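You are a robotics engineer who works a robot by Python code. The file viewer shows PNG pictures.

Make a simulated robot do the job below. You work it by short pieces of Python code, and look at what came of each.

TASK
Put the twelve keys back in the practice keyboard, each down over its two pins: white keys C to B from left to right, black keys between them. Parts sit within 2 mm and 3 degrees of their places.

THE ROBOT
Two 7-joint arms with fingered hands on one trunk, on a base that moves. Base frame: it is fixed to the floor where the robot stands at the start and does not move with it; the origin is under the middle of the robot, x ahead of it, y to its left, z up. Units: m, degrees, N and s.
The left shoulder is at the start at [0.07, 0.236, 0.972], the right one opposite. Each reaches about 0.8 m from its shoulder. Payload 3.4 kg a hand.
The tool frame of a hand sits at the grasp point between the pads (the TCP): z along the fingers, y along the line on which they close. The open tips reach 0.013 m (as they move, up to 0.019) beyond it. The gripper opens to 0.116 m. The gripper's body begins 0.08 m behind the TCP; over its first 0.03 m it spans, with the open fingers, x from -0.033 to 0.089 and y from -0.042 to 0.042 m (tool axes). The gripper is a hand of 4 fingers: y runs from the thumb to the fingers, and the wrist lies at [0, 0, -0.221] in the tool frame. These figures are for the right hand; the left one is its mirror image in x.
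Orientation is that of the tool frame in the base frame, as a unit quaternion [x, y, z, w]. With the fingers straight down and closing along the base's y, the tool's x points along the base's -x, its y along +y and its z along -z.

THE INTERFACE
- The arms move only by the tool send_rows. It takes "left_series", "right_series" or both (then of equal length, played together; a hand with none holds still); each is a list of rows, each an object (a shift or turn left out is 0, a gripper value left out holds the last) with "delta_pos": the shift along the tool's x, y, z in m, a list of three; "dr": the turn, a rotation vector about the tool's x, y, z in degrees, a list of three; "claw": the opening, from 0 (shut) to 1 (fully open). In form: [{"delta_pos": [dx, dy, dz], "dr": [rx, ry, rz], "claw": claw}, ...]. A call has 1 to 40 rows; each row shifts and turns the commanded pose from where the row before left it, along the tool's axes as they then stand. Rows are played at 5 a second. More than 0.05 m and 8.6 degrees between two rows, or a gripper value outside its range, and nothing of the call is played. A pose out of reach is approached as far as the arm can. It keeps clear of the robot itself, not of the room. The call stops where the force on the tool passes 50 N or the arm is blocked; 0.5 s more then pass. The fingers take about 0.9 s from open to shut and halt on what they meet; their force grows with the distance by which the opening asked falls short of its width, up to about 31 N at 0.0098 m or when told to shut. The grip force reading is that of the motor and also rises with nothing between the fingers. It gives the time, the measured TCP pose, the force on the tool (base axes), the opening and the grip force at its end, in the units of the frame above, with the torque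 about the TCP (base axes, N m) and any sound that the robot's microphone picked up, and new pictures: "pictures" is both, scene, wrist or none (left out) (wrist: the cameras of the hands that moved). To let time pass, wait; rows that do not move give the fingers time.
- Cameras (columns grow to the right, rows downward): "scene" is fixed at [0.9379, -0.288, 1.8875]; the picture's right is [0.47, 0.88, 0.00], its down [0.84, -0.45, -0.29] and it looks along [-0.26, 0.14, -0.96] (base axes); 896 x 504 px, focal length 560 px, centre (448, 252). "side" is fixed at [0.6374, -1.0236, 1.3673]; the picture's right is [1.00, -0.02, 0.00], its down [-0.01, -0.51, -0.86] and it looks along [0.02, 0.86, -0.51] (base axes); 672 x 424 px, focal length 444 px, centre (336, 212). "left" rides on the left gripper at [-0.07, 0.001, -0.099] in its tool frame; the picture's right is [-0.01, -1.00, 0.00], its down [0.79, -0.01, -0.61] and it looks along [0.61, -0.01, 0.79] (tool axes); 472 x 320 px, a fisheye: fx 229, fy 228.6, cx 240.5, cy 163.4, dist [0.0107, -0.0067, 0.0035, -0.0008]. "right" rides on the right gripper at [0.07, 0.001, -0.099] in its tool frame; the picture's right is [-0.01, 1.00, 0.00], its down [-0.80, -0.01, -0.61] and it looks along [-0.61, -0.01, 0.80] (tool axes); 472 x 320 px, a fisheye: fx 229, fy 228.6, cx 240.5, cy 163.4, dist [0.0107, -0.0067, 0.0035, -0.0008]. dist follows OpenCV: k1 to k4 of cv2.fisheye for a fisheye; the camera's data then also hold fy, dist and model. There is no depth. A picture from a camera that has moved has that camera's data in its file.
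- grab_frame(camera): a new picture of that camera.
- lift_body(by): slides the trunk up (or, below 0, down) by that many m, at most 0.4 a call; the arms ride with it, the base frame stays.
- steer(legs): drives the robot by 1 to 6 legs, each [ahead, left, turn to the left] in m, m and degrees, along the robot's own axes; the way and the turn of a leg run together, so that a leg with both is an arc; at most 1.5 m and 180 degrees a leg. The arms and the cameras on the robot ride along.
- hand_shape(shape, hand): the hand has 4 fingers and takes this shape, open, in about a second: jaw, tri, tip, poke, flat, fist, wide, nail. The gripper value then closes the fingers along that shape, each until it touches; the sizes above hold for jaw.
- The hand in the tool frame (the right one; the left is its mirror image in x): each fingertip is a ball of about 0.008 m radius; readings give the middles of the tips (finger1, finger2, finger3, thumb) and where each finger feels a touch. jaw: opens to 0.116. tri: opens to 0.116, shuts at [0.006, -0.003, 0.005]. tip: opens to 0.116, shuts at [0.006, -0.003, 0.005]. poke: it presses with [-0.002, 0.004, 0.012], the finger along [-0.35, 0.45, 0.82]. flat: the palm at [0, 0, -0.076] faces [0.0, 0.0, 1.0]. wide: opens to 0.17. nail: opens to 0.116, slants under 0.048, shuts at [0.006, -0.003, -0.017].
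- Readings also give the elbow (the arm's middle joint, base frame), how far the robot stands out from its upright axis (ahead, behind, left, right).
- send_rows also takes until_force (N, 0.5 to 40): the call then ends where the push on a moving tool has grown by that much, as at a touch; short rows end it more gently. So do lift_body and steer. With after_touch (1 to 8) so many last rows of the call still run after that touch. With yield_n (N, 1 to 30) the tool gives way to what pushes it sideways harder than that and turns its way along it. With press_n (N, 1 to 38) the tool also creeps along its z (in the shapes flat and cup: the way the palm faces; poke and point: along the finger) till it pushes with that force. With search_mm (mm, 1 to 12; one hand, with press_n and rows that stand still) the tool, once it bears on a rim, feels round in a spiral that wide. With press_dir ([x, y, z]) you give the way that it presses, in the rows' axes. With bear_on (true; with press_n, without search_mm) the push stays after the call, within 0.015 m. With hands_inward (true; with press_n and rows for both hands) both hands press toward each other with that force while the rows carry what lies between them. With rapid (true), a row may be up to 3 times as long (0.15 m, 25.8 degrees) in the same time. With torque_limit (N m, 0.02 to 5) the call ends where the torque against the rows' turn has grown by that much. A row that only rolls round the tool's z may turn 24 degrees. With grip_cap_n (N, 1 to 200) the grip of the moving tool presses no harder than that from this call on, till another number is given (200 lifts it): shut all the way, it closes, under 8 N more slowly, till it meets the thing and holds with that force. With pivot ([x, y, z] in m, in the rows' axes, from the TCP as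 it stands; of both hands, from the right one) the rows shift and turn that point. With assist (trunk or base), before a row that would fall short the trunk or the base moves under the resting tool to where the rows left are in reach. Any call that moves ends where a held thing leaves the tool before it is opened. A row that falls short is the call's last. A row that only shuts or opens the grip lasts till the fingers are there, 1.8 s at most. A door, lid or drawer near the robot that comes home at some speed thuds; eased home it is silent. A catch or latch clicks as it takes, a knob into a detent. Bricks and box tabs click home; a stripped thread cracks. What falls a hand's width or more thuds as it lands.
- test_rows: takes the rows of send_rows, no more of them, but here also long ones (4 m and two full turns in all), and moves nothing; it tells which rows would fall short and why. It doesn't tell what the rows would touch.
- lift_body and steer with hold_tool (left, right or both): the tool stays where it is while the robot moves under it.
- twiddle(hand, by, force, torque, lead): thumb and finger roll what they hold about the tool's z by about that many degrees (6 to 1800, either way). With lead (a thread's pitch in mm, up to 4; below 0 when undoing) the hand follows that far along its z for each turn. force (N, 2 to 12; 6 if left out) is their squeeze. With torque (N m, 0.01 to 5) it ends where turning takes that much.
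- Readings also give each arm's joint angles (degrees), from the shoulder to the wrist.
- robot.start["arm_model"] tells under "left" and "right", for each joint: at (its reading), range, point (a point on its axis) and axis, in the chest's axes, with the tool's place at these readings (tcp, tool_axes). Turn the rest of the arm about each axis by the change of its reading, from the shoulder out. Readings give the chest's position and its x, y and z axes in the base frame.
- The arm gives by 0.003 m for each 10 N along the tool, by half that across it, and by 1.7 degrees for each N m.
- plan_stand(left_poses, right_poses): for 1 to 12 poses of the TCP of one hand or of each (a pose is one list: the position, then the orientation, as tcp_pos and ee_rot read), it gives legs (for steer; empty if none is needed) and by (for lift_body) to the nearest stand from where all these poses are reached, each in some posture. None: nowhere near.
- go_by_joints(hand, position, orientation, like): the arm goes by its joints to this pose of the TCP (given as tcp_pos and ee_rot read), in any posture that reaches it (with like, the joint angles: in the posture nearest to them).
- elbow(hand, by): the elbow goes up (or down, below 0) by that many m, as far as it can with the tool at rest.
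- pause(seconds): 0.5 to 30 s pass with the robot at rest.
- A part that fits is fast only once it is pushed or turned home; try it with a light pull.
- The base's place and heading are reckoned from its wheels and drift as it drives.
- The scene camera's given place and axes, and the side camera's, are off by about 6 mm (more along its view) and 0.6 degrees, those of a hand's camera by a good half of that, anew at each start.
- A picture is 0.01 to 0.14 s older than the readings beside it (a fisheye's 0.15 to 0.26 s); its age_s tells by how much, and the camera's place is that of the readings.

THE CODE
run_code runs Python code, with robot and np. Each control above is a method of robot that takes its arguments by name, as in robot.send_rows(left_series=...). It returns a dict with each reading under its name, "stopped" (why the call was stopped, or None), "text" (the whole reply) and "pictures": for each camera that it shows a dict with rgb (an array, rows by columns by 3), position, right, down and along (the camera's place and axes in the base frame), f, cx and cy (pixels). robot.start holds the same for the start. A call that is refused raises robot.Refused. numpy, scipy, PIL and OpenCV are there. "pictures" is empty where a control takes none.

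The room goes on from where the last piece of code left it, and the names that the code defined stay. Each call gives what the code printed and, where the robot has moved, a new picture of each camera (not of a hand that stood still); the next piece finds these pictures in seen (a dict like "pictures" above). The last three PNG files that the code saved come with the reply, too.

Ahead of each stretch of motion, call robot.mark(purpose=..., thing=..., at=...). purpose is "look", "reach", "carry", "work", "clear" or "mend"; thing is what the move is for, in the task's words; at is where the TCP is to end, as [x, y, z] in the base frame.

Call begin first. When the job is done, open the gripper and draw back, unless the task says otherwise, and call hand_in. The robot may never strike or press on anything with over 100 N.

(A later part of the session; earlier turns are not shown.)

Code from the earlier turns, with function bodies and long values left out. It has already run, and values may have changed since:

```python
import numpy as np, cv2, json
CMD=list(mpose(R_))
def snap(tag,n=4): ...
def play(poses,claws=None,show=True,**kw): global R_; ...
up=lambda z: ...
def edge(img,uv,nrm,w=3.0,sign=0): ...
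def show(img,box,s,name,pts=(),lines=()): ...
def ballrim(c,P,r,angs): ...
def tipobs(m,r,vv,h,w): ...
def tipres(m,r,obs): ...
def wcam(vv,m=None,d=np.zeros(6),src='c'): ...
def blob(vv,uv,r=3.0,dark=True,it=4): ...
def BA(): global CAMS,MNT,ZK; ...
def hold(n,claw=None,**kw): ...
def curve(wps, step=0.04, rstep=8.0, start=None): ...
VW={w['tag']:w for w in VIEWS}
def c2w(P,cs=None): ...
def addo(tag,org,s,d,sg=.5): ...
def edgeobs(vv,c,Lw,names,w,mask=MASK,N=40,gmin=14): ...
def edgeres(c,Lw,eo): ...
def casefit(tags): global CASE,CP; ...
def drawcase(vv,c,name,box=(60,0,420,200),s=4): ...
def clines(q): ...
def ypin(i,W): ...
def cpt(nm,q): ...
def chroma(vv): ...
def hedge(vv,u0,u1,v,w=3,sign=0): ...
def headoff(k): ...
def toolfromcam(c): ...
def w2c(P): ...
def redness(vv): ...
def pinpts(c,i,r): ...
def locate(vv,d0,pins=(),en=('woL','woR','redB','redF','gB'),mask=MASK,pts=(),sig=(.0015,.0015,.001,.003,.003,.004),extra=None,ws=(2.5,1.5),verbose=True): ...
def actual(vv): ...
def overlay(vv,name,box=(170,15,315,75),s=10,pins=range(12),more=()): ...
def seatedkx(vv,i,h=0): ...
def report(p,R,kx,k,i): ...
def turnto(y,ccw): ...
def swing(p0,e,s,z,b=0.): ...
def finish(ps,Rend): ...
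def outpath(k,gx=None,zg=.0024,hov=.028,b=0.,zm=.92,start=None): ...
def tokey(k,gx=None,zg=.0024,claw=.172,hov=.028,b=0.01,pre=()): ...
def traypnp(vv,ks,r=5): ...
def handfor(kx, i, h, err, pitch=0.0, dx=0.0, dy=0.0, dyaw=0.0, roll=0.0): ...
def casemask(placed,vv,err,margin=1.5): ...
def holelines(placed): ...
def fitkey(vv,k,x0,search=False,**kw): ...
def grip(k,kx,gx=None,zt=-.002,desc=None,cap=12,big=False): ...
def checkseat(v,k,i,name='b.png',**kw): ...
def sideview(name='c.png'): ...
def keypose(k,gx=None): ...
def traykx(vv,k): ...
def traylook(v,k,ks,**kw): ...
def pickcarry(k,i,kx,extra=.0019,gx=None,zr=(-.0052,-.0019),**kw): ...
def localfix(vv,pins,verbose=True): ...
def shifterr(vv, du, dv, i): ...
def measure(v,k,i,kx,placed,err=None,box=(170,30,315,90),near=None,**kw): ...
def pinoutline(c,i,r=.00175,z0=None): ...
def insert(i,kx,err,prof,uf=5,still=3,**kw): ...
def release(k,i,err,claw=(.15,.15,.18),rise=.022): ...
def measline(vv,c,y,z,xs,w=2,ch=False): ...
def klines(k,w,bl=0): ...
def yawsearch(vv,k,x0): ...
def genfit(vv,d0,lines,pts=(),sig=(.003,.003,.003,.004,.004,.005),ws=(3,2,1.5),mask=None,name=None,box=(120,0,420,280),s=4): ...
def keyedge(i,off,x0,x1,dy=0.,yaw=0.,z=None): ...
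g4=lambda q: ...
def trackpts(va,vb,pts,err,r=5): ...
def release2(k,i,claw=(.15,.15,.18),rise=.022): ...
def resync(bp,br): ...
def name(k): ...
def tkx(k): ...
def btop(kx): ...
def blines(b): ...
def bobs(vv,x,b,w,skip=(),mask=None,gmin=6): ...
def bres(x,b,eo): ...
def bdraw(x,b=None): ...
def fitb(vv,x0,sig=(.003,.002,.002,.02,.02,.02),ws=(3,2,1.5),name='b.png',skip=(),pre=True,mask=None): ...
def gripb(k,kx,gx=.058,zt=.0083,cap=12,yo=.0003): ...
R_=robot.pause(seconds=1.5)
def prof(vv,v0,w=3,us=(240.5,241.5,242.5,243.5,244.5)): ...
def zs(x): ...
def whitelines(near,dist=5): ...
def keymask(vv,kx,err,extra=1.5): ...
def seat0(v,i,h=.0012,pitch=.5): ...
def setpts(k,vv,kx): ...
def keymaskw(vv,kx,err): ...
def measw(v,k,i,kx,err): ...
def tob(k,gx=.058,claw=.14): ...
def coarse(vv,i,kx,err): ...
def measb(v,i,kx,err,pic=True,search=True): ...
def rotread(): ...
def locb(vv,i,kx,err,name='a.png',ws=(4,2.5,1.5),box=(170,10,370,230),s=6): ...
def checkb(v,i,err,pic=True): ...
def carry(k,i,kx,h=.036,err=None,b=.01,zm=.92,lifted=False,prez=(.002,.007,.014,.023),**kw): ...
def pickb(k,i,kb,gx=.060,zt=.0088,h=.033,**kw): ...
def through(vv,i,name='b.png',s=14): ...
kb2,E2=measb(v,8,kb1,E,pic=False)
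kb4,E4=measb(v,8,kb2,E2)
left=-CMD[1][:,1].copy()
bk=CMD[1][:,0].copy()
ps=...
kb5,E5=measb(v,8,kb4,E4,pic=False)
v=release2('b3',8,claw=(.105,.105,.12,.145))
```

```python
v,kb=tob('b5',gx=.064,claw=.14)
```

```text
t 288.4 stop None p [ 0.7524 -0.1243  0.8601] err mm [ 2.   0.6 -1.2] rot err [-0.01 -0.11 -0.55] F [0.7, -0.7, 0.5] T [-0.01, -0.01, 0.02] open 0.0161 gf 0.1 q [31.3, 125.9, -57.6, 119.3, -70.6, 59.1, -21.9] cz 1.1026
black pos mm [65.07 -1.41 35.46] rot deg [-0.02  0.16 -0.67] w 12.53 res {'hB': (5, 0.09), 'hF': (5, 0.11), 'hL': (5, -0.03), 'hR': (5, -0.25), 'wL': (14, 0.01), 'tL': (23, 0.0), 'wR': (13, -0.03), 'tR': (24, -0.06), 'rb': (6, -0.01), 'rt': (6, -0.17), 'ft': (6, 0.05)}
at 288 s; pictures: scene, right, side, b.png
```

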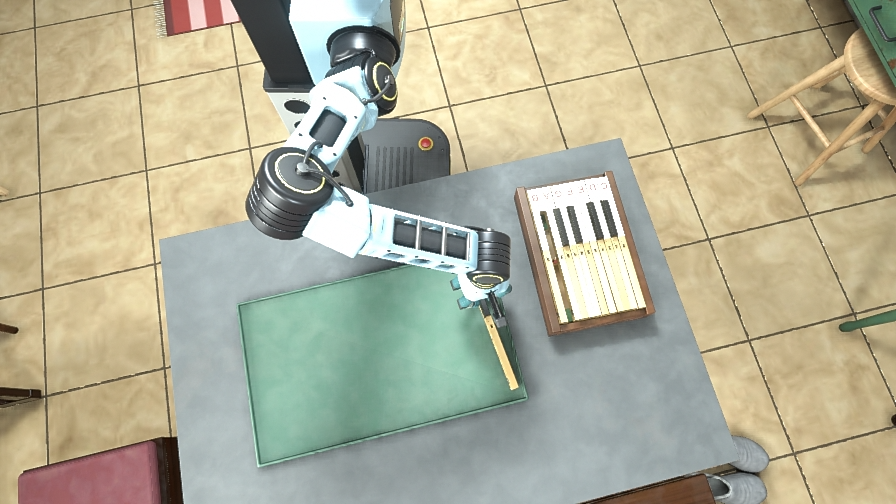

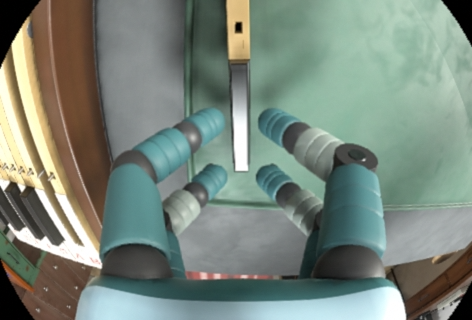

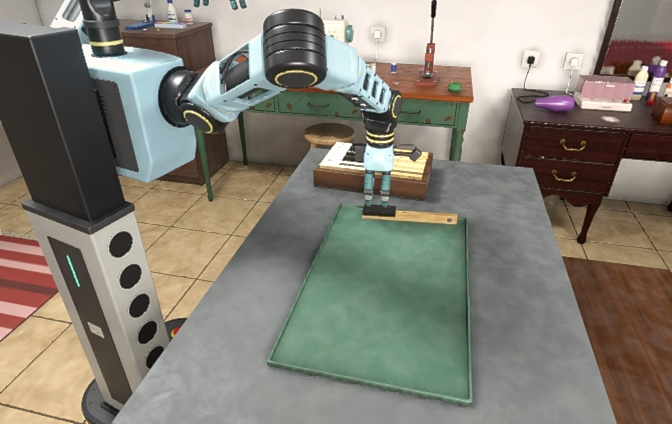

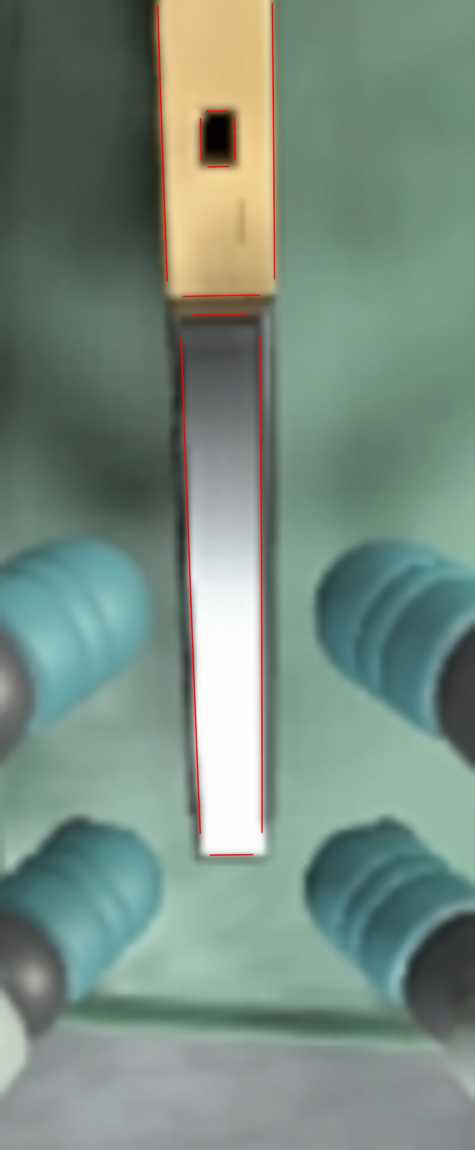

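```python
ERR0=np.r_[.0048,.0046,-.0015,np.radians([-.15,-.48,-.6])]
v,kb1,E=pickb('b5',10,kb,gx=.064,zt=.0094,h=.032,dyaw=-.2)
```

```text
t 290.9 stop None p [ 0.7535 -0.1225  0.8352] err mm [1.8 1.6 0.1] rot err [-0.11  0.01 -0.75] F [-0.1, 0.0, 0.0] T [-0.01, -0.01, -0.01] open 0.0088 gf 11.9 q [29.0, 122.5, -59.0, 117.9, -73.6, 56.1, -20.9] cz 1.1026
[[0.0189, 0.0106, 0.0039], [-0.0194, 0.0115, 0.0046], [-0.019, -0.01, 0.0039], [0.0187, -0.0105, 0.0042]] [[0.0189, 0.0051, 0.0045], [-0.0178, 0.007, 0.0045], [-0.0188, -0.0052, 0.0051], [0.0189, -0.0058, 0.0058]]
black pos mm [63.23  0.75  5.73] rot deg [0.16 1.97 0.2 ] w 12.23 res {'hB': (5, 0.11), 'hF': (5, -0.1), 'hL': (5, 0.05), 'hR': (5, -0.03), 'wL': (14, 0.09), 'tL': (24, 0.11), 'wR': (14, -0.08), 'tR': (20, -0.14), 'rb': (6, 0.62), 'rt': (6, -0.39), 'ft': (6, -0.1)}
t 294.0 stop None p [0.7058 0.0533 0.9008] err mm [4.2 3.7 0.4] rot err [-0.29 -0.16 -0.35] F [1.0, 0.6, -0.9] T [0.03, 0.06, -0.04] open 0.0085 gf 11.6 q [-17.4, 111.6, 10.5, 113.2, -73.7, 75.0, 14.1] cz 1.102
black pos mm [63.07  0.71  8.69] rot deg [-0.01 -0.31  0.08] w 12.04 res {'hB': (4, 0.22), 'hF': (5, -0.25), 'hL': (5, 0.29), 'hR': (5, -0.18), 'wL': (14, 0.18), 'tL': (21, -0.02), 'wR': (14, -0.11), 'tR': (17, -0.03), 'rb': (6, 0.16), 'rt': (6, -0.44), 'ft': (6, -0.03)}
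coarse -0.4 60.0
coarse -2.0 52.4
fit b5 hover [ 3.01  5.43 -0.7 ] [-0.38 -0.51 -0.48] {'Fc': (4, 0.06), 'Gc': (4, 0.09), 'GhB': (2, 0.05), 'GhF': (2, -0.41), 'Ac': (3, 0.53), 'AhB': (2, -0.18), 'AhF': (2, -0.58), 'BwR': (8, 0.11), 'BtR': (8, -0.58), 'Bc': (2, 0.19), 'BhB': (1, -0.3), 'woR': (15, -0.16)} []
b1 vs seat (back,left,up) mm: hole [-1.46  0.29 32.4 ]  front slot [-1.46 -0.32 32.27]  rot (roll,pitch,yaw) [-0.22  0.09 -0.44]
at 294 s; pictures: scene, right, side, a.png, b.png
```

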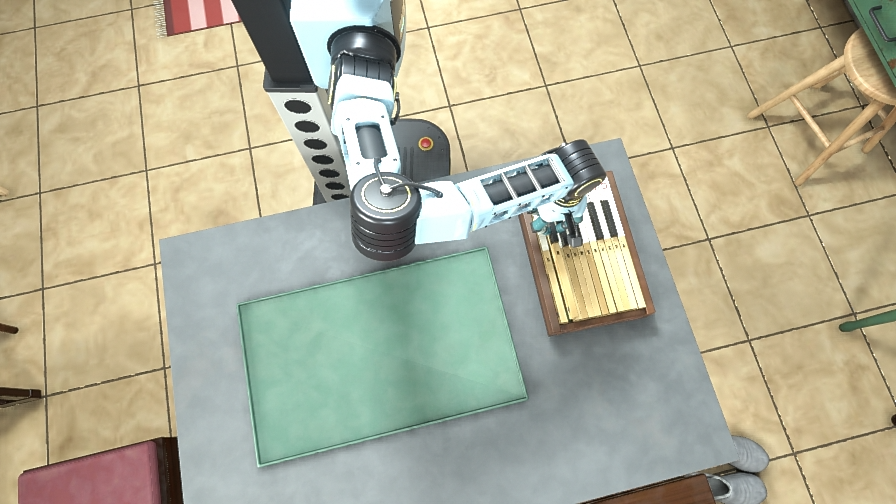

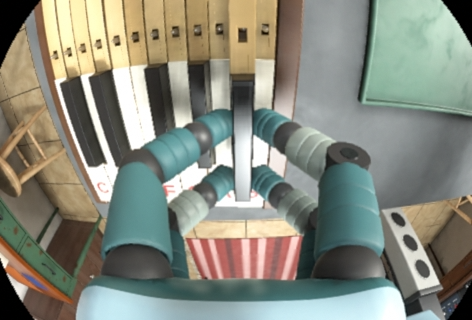

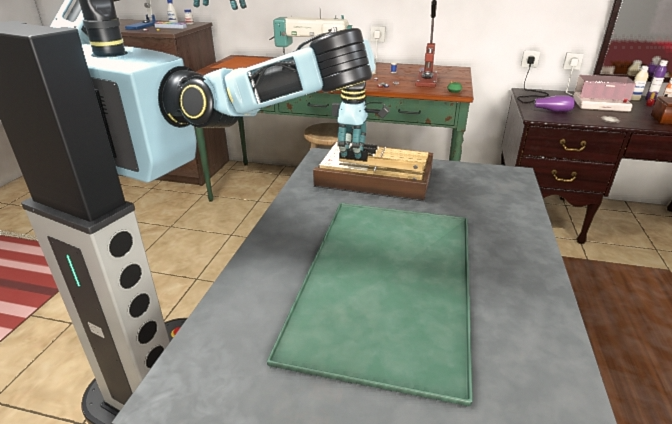

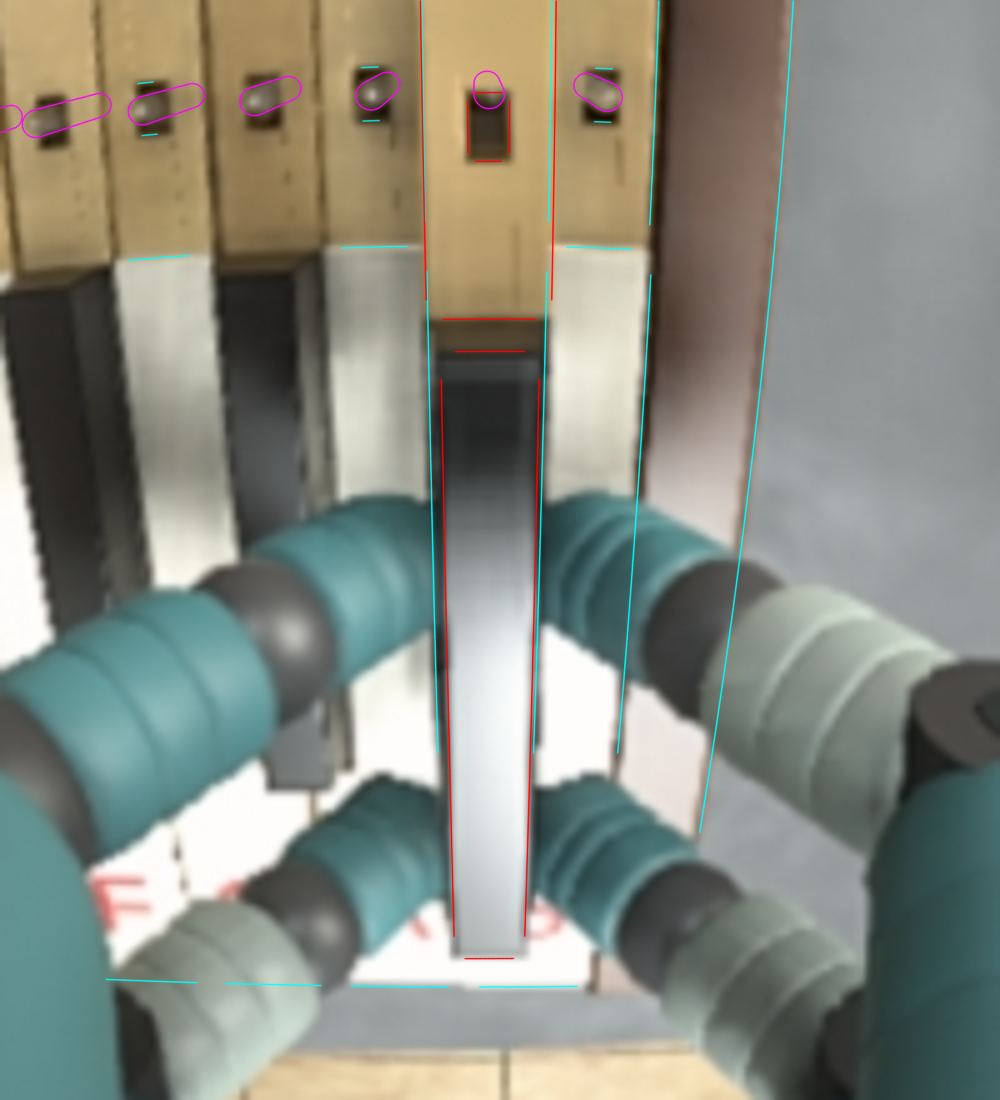

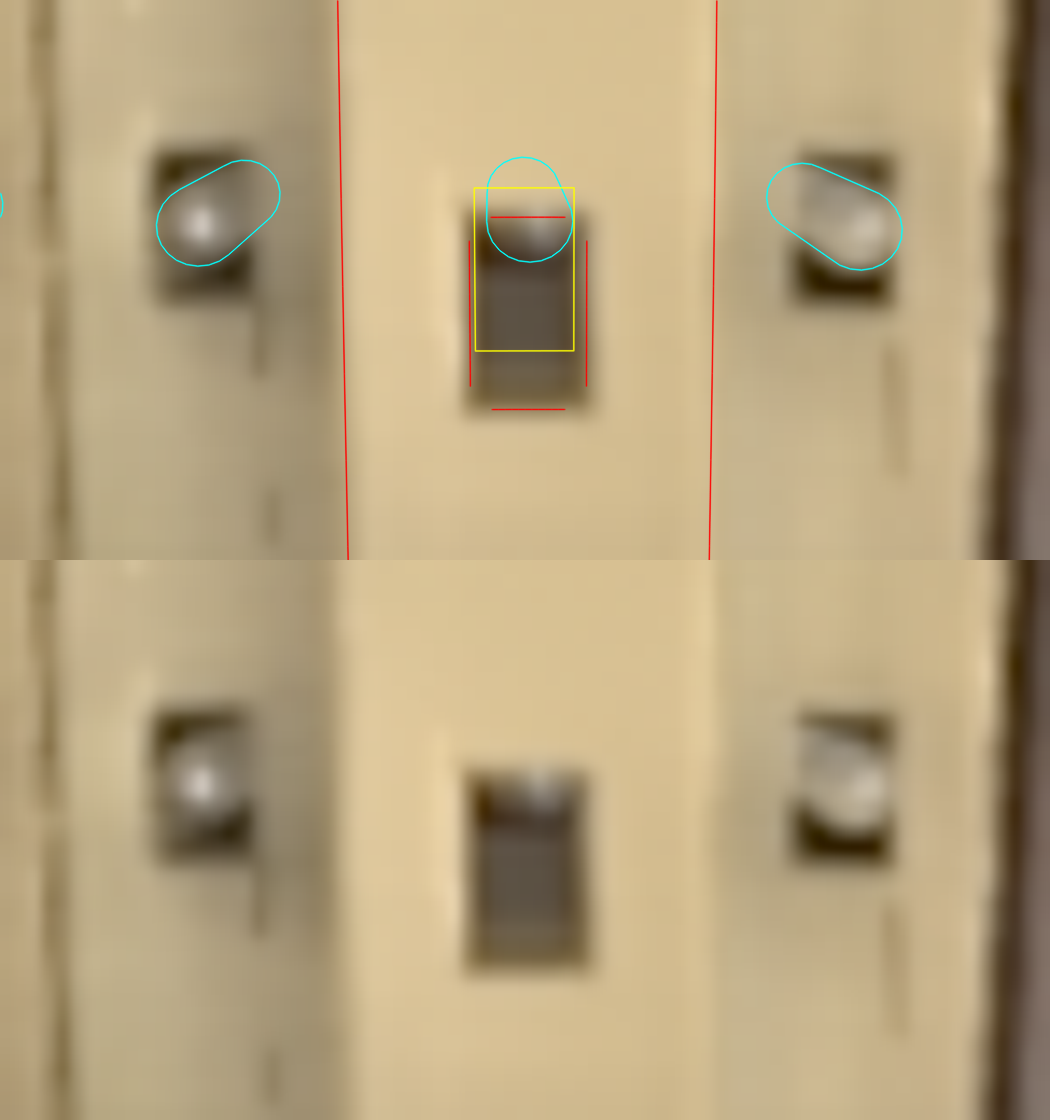

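```python
ps=[handfor(kb1,10,h,E,pitch=pt,dyaw=yw,dx=dx,dy=dy,roll=-.15) for h,pt,yw,dx,dy in [(.0319,.25,-.38,-.0009,.0002),(.0306,.55,-.3,-.0002,0),(.0293,.8,-.25,.0002,-.0001),(.0289,.85,-.25,.0002,-.0001)]]
play(ps+[ps[-1]]*4,until_force=5); print(R_.get('right_mean force'))
v=snap('b5 near',8); VW[v['tag']]=v; kb2,E2=measb(v,10,kb1,E,pic=False)
```

```text
t 295.8 stop None p [0.7086 0.0506 0.8972] err mm [5.7 1.7 1.2] rot err [ 0.04  0.1  -0.64] F [-0.8, 0.0, 0.4] T [0.03, 0.1, -0.03] open 0.0085 gf 12.0 q [-17.8, 111.6, 10.0, 113.2, -74.7, 74.2, 14.5] cz 1.102
[-0.91, -0.03, -0.08]
black pos mm [63.08  0.73  8.47] rot deg [-0.02 -0.32  0.05] w 12.15 res {'hB': (5, 0.22), 'hF': (5, -0.21), 'hL': (5, 0.33), 'hR': (5, -0.19), 'wL': (14, 0.14), 'tL': (21, -0.03), 'wR': (13, -0.09), 'tR': (17, 0.04), 'rb': (6, 0.04), 'rt': (5, -0.04), 'ft': (6, -0.06)}
coarse -0.4 60.0
coarse 2.0 54.4
fit b5 near [ 4.59  5.03 -2.24] [-0.05 -0.52 -0.7 ] {'Fc': (4, -0.37), 'Gc': (4, 0.27), 'GhB': (2, 0.16), 'GhF': (2, -0.09), 'Ac': (3, 0.34), 'AhB': (2, -0.01), 'AhF': (2, -0.25), 'BwR': (9, 0.1), 'BtR': (7, -0.41), 'Bc': (2, 0.04), 'BhB': (1, -0.13), 'BhF': (1, -0.22), 'woR': (13, -0.14)} []
b1 vs seat (back,left,up) mm: hole [ 1.94 -0.13 27.47]  front slot [ 1.95 -0.22 26.43]  rot (roll,pitch,yaw) [ 0.14  0.74 -0.07]
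at 296 s; pictures: scene, right, side, b.png
```

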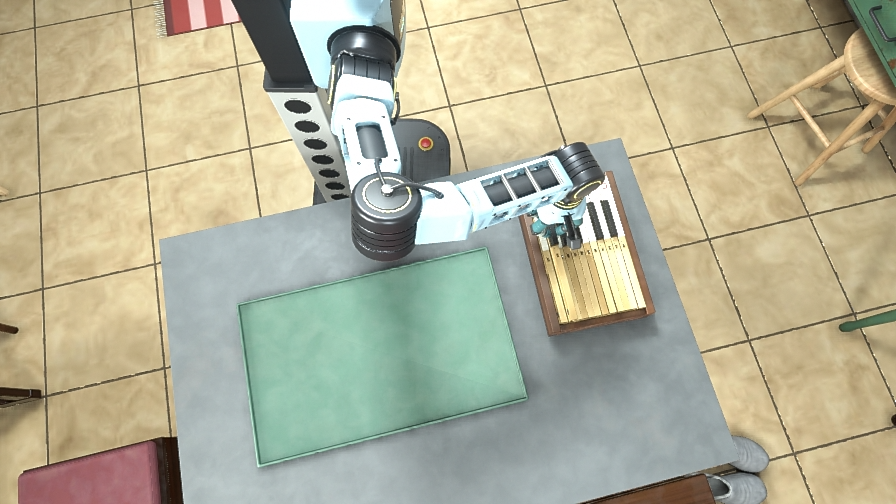

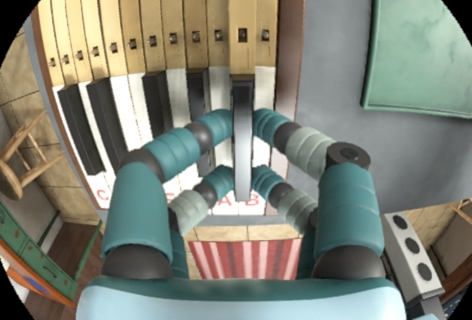

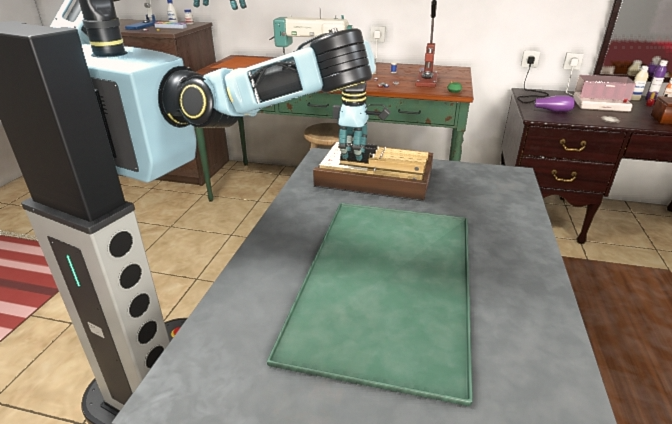

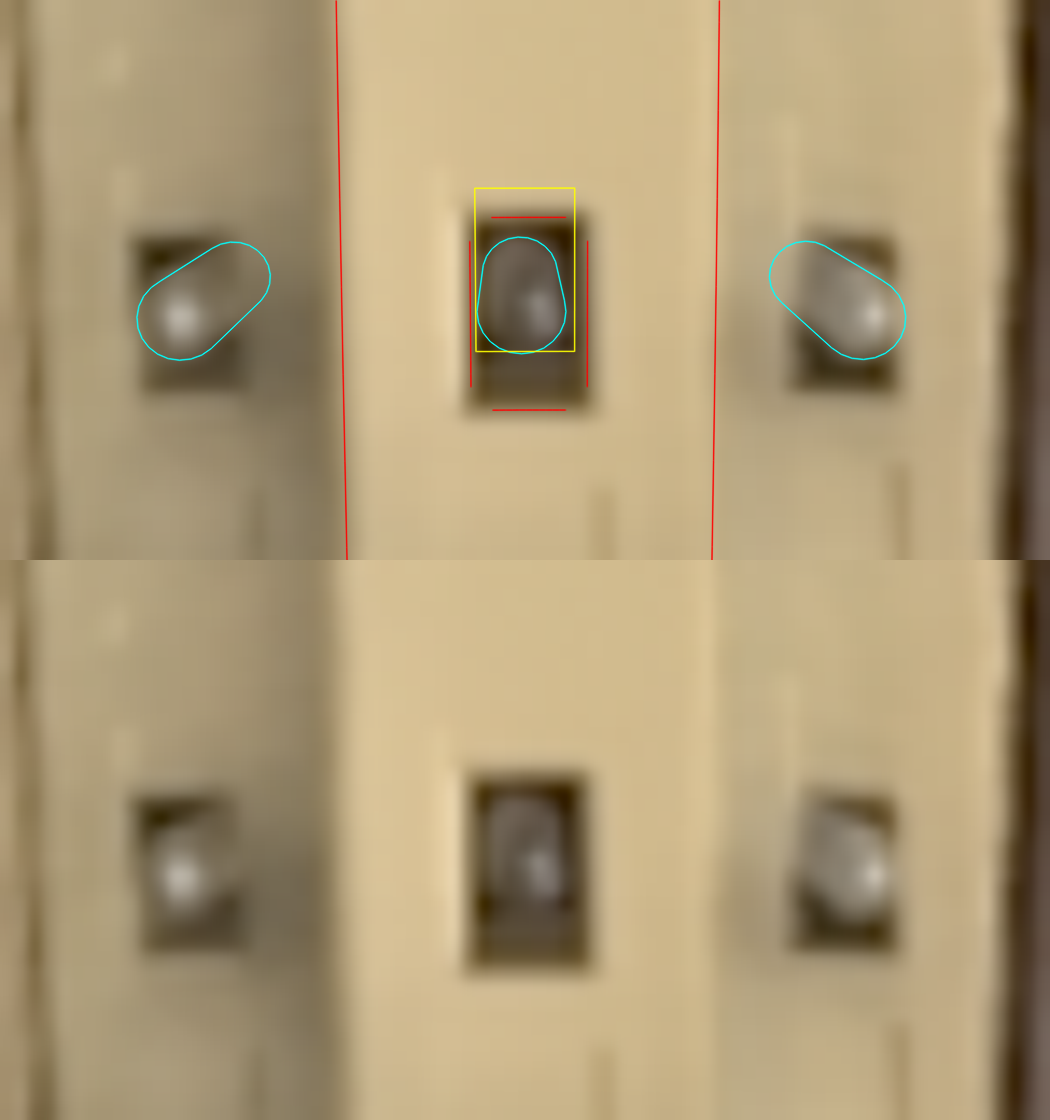

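```python
ps=[handfor(kb2,10,h,E2,pitch=pt,dyaw=-.15,dx=dx,dy=dy,roll=.1) for h,pt,dx,dy in [(.0275,.8,.0013,-.0001),(.0272,.85,.0008,-.0001),(.0262,.9,.0007,-.0001),(.0245,1.,.0007,-.0002),(.0225,1.1,.0006,-.0002),(.0205,1.1,.0005,-.0002),(.018,1.,.0003,-.0003),(.015,.9,.0002,-.0003),(.012,.9,0,-.0003),(.0095,.85,0,-.0003),(.0074,.85,0,-.0003),(.0062,.85,0,-.0003)]]
play(ps+[ps[-1]]*4,until_force=5); print(R_.get('right_mean force'),R_.get('right_touch'))
v=snap('b5 in',8); VW[v['tag']]=v; kb4,E4=measb(v,10,kb2,E2)
```

```text
t 299.2 stop None p [0.7086 0.052  0.8743] err mm [ 7.6  2.7 -0.3] rot err [-0.16 -0.24 -0.83] F [-1.3, -1.1, 0.5] T [0.02, 0.06, -0.05] open 0.0086 gf 12.6 q [-21.7, 112.2, 10.0, 113.5, -76.6, 70.5, 15.7] cz 1.102
[-0.59, -0.83, 0.48] [[0.0187, 0.0068, 0.005], [-0.0192, 0.006, 0.0049], [-0.0189, -0.0064, 0.0052], [0.0193, -0.0052, 0.0033]]
black pos mm [63.25  0.92  6.88] rot deg [-0.06  0.89  0.2 ] w 11.94 res {'hB': (5, 0.2), 'hF': (5, -0.17), 'hL': (5, 0.23), 'hR': (4, -0.11), 'wL': (14, 0.15), 'tL': (22, -0.08), 'wR': (14, -0.03), 'tR': (23, 0.08), 'rb': (6, 0.6), 'rt': (6, -0.53), 'ft': (6, 0.1)}
coarse 0.0 60.0
coarse 0.8 49.5
fit b5 in [ 5.79  5.73 -0.94] [-0.25 -0.59 -0.7 ] {'Fc': (4, -0.11), 'Gc': (4, 0.67), 'GhB': (2, 0.2), 'GhF': (2, 0.06), 'Ac': (3, 0.26), 'AhB': (2, -0.15), 'AhF': (2, -0.84), 'BwR': (9, -0.11), 'BtR': (6, -0.41), 'Bc': (3, 0.06), 'BhB': (2, -0.19), 'BhF': (2, -0.74), 'woR': (12, -0.25)} []
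b1 vs seat (back,left,up) mm: hole [1.74 0.46 9.23]  front slot [1.8  0.46 6.17]  rot (roll,pitch,yaw) [-0.12  2.19  0.  ]
at 299 s; pictures: scene, right, side, a.png, b.png
```

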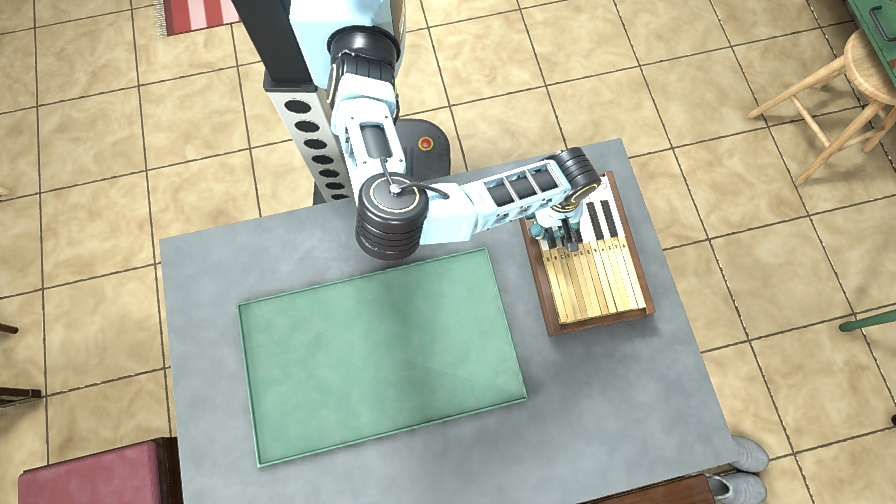

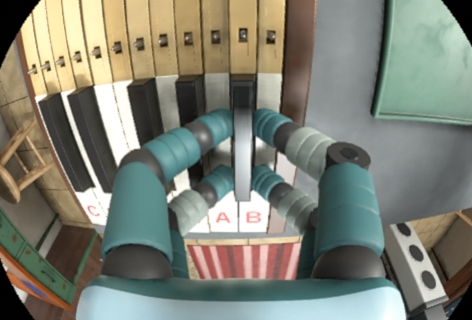

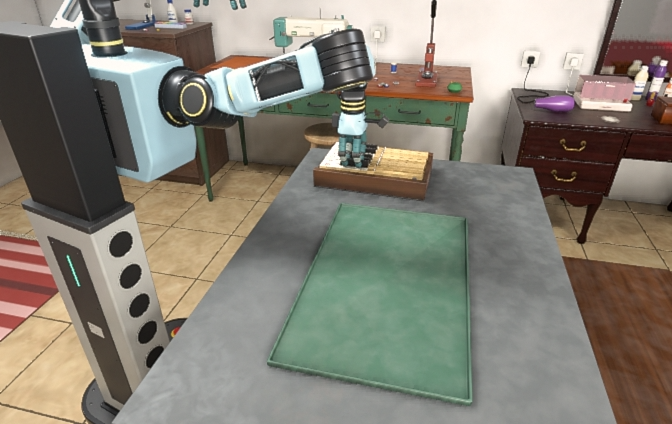

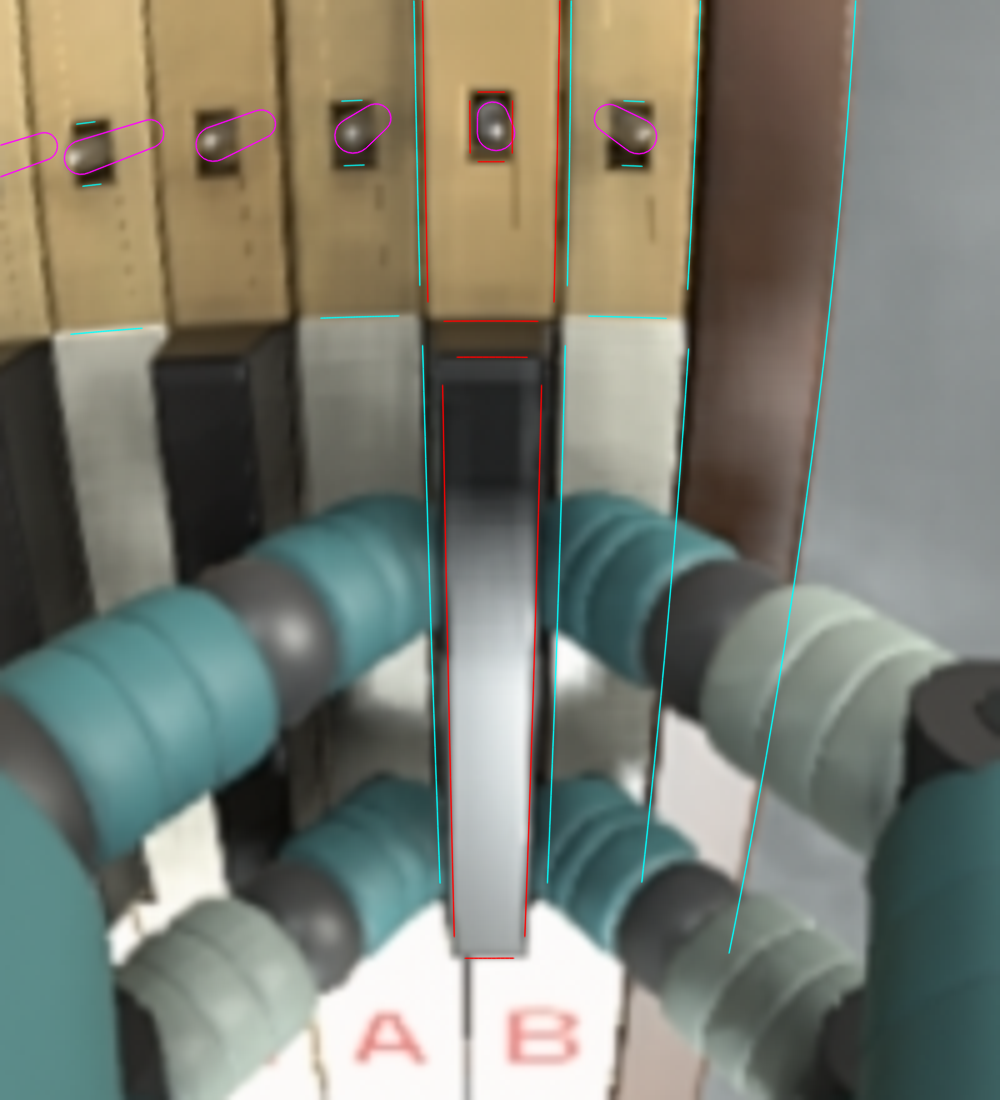

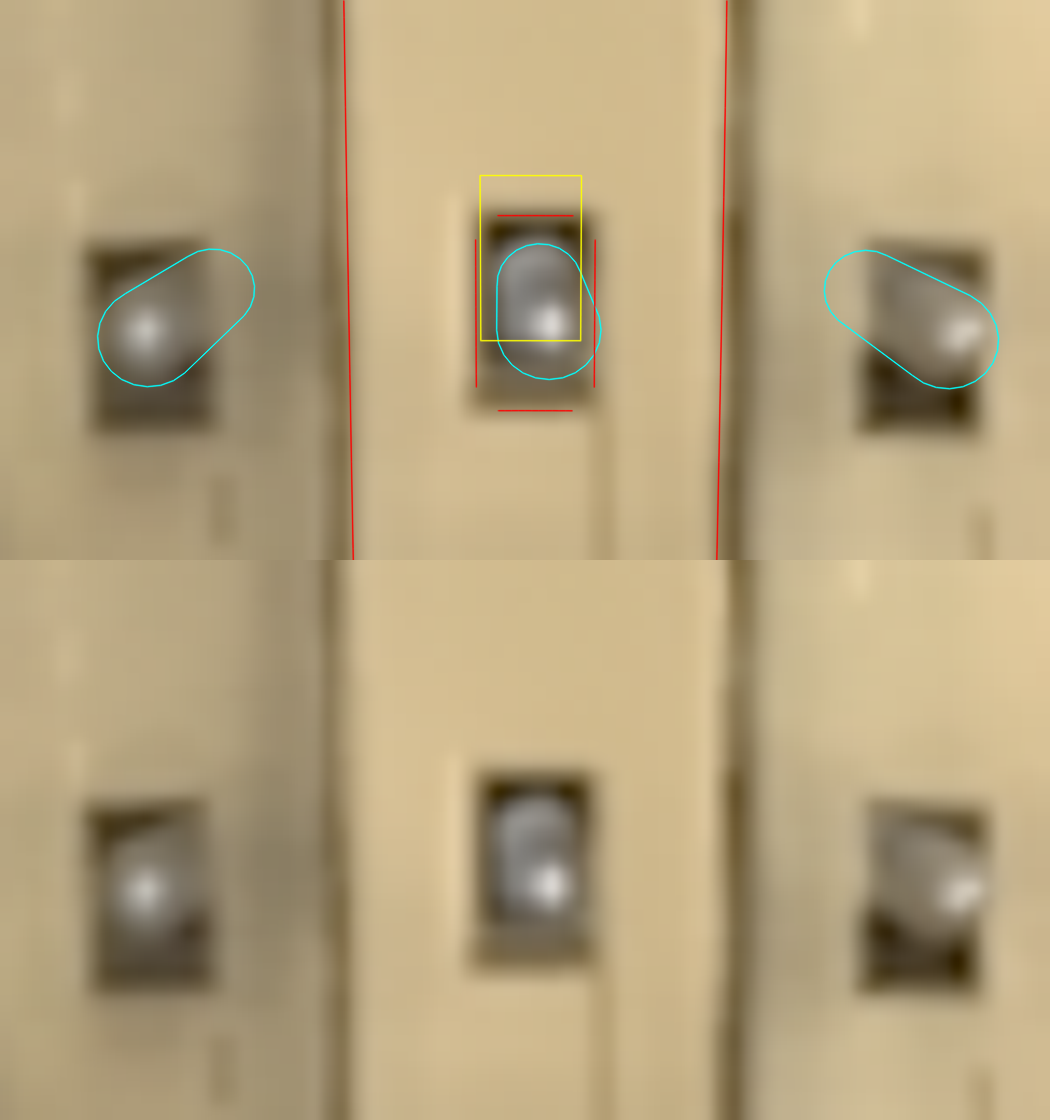

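```python
left=-CMD[1][:,1].copy(); left[2]=0; bk=CMD[1][:,0].copy(); bk[2]=0
ps=[(CMD[0]-bk*x-left*y-up(z),CMD[1].copy()) for x,y,z in ((.0004,.0001,0),(.0009,.0004,0),(.001,.0004,.0004),(.001,.0004,.0006))]
play(ps+[ps[-1]]*4,until_force=5); print(R_.get('right_mean force'))
v=snap('b5 in2',8); VW[v['tag']]=v; kb5,E5=measb(v,10,kb2,E4,pic=False)
```

```text
t 301.0 stop None p [0.7049 0.0514 0.875 ] err mm [4.9 2.2 1. ] rot err [-0.06 -0.37 -0.72] F [1.5, 0.0, -0.4] T [0.08, 0.04, -0.01] open 0.0086 gf 11.9 q [-20.8, 111.9, 9.5, 114.2, -76.9, 70.7, 16.1] cz 1.102
[0.88, 0.65, -0.18]
black pos mm [63.38  0.5   6.63] rot deg [ 0.02  0.93 -0.18] w 11.94 res {'hB': (5, 0.31), 'hF': (5, -0.2), 'hL': (5, 0.3), 'hR': (5, -0.4), 'wL': (14, 0.07), 'tL': (23, 0.03), 'wR': (13, -0.14), 'tR': (20, -0.01), 'rb': (6, 0.53), 'rt': (6, -0.53), 'ft': (6, -0.01)}
coarse -1.6 57.0
coarse -0.4 53.4
fit b5 in2 [ 5.31  4.73 -0.74] [-0.15 -0.64 -0.57] {'Fc': (4, 0.2), 'Gc': (4, 0.35), 'GhB': (2, 0.35), 'GhF': (2, -0.1), 'Ac': (4, -0.1), 'AhB': (2, -0.15), 'AhF': (2, -0.45), 'BwR': (8, -0.14), 'BtR': (5, 0.14), 'Bc': (3, -0.03), 'BhB': (2, -0.09), 'BhF': (2, -0.34), 'woR': (12, -0.2)} []
b1 vs seat (back,left,up) mm: hole [ 0.75 -0.4   9.12]  front slot [ 0.81 -1.12  5.98]  rot (roll,pitch,yaw) [ 0.06  2.25 -0.51]
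at 301 s; pictures: scene, side, b.png
```

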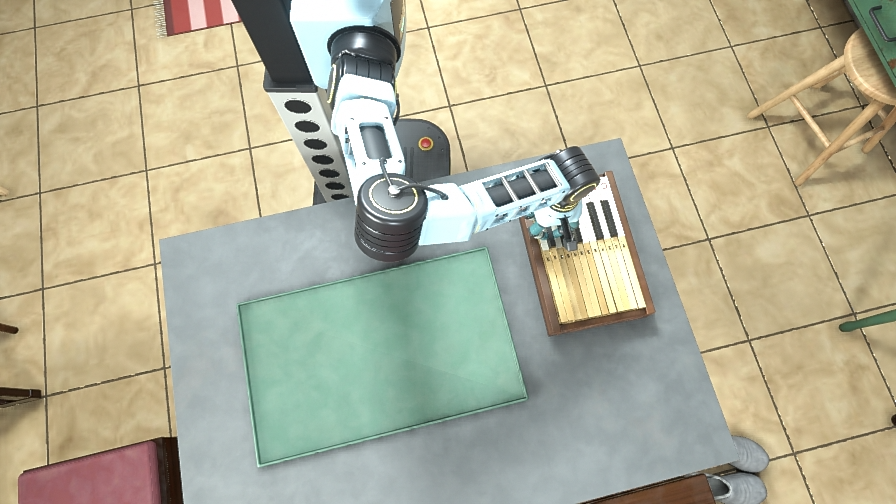

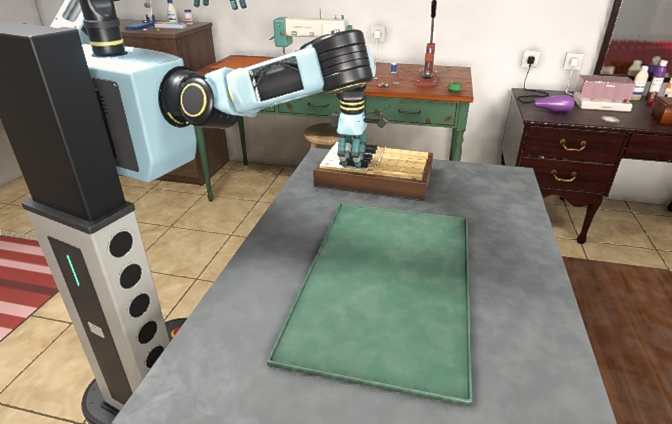

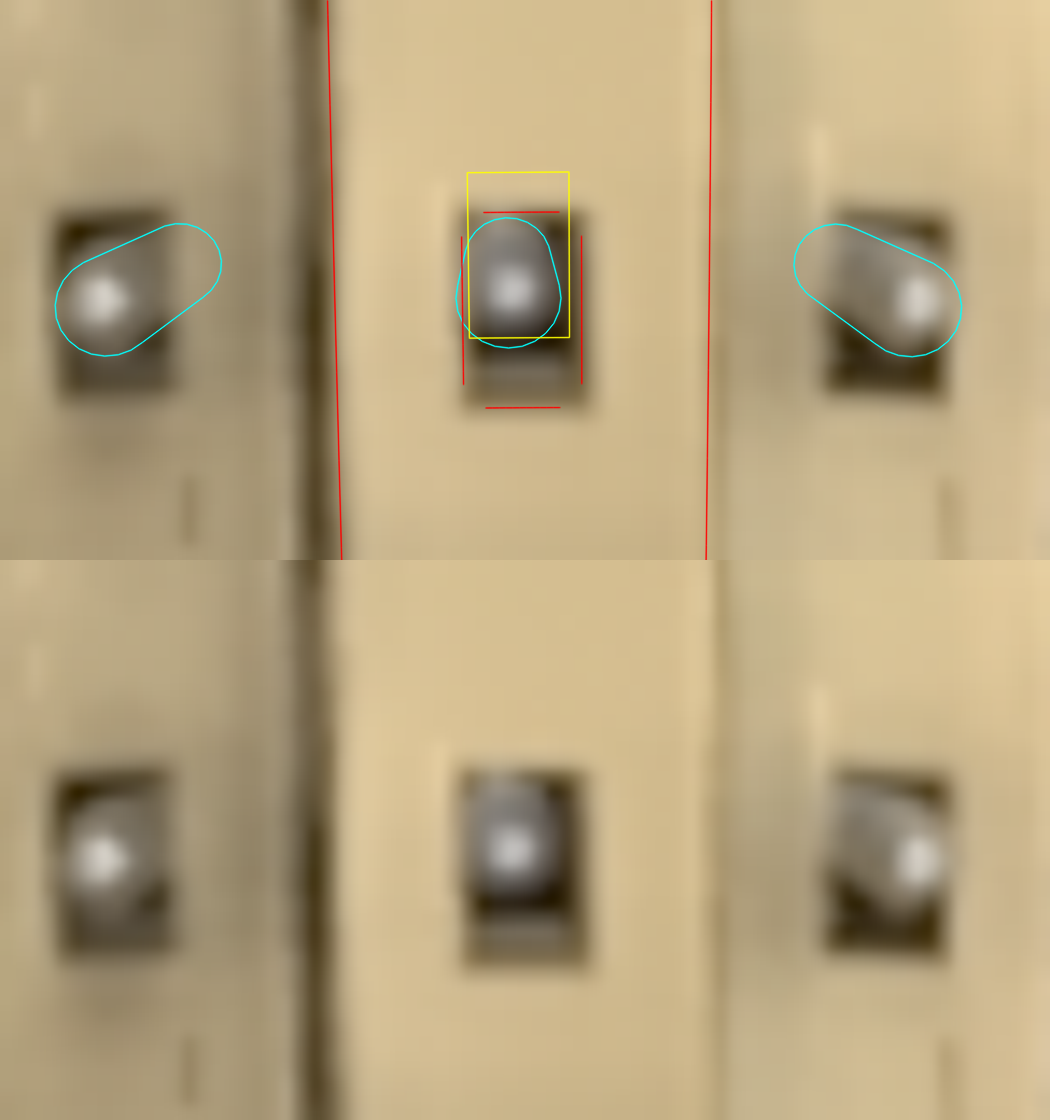

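```python
v=release2('b5',10,claw=(.105,.105,.12,.145))
E6=checkb(v,10,E5); sideview()
```

```text
t 303.2 stop None p [0.7048 0.0518 0.8952] err mm [ 4.8  2.6 -0.8] rot err [-0.07 -0.45 -0.72] F [-0.9, -0.2, 0.0] T [0.0, -0.01, 0.0] open 0.0155 gf 0.1 q [-17.2, 111.6, 9.6, 113.8, -74.6, 74.1, 14.9] cz 1.102
[] None
coarse -0.8 60.0
coarse -0.8 57.4
fit b5 rel [ 4.7   4.76 -0.17] [-0.16 -0.68 -0.76] {'Fc': (4, -0.02), 'Gc': (4, 0.53), 'GhB': (2, 0.22), 'GhF': (2, -0.28), 'Ac': (3, 0.02), 'AhB': (2, 0.02), 'AhF': (2, -0.52), 'BwR': (8, 0.1), 'BtR': (7, -0.31), 'Bc': (2, -0.05), 'BhB': (1, -0.22), 'BhF': (1, -0.41), 'woR': (14, -0.11)} []
black pos mm [63.75 -0.6  34.35] rot deg [-0.06 -0.13 -0.32] w 12.55 res {'hB': (5, 0.42), 'hF': (5, -0.21), 'hL': (5, 0.15), 'hR': (5, -0.14), 'tL': (18, -0.05), 'tR': (21, -0.0), 'rb': (6, -0.15), 'ft': (5, 0.11)}
b1 vs seat (back,left,up) mm: hole [0.18 0.32 3.27]  front slot [ 0.19 -0.31  2.48]  rot (roll,pitch,yaw) [-0.01  0.57 -0.45]
at 303 s; pictures: scene, right, side, a.png, c.png
```

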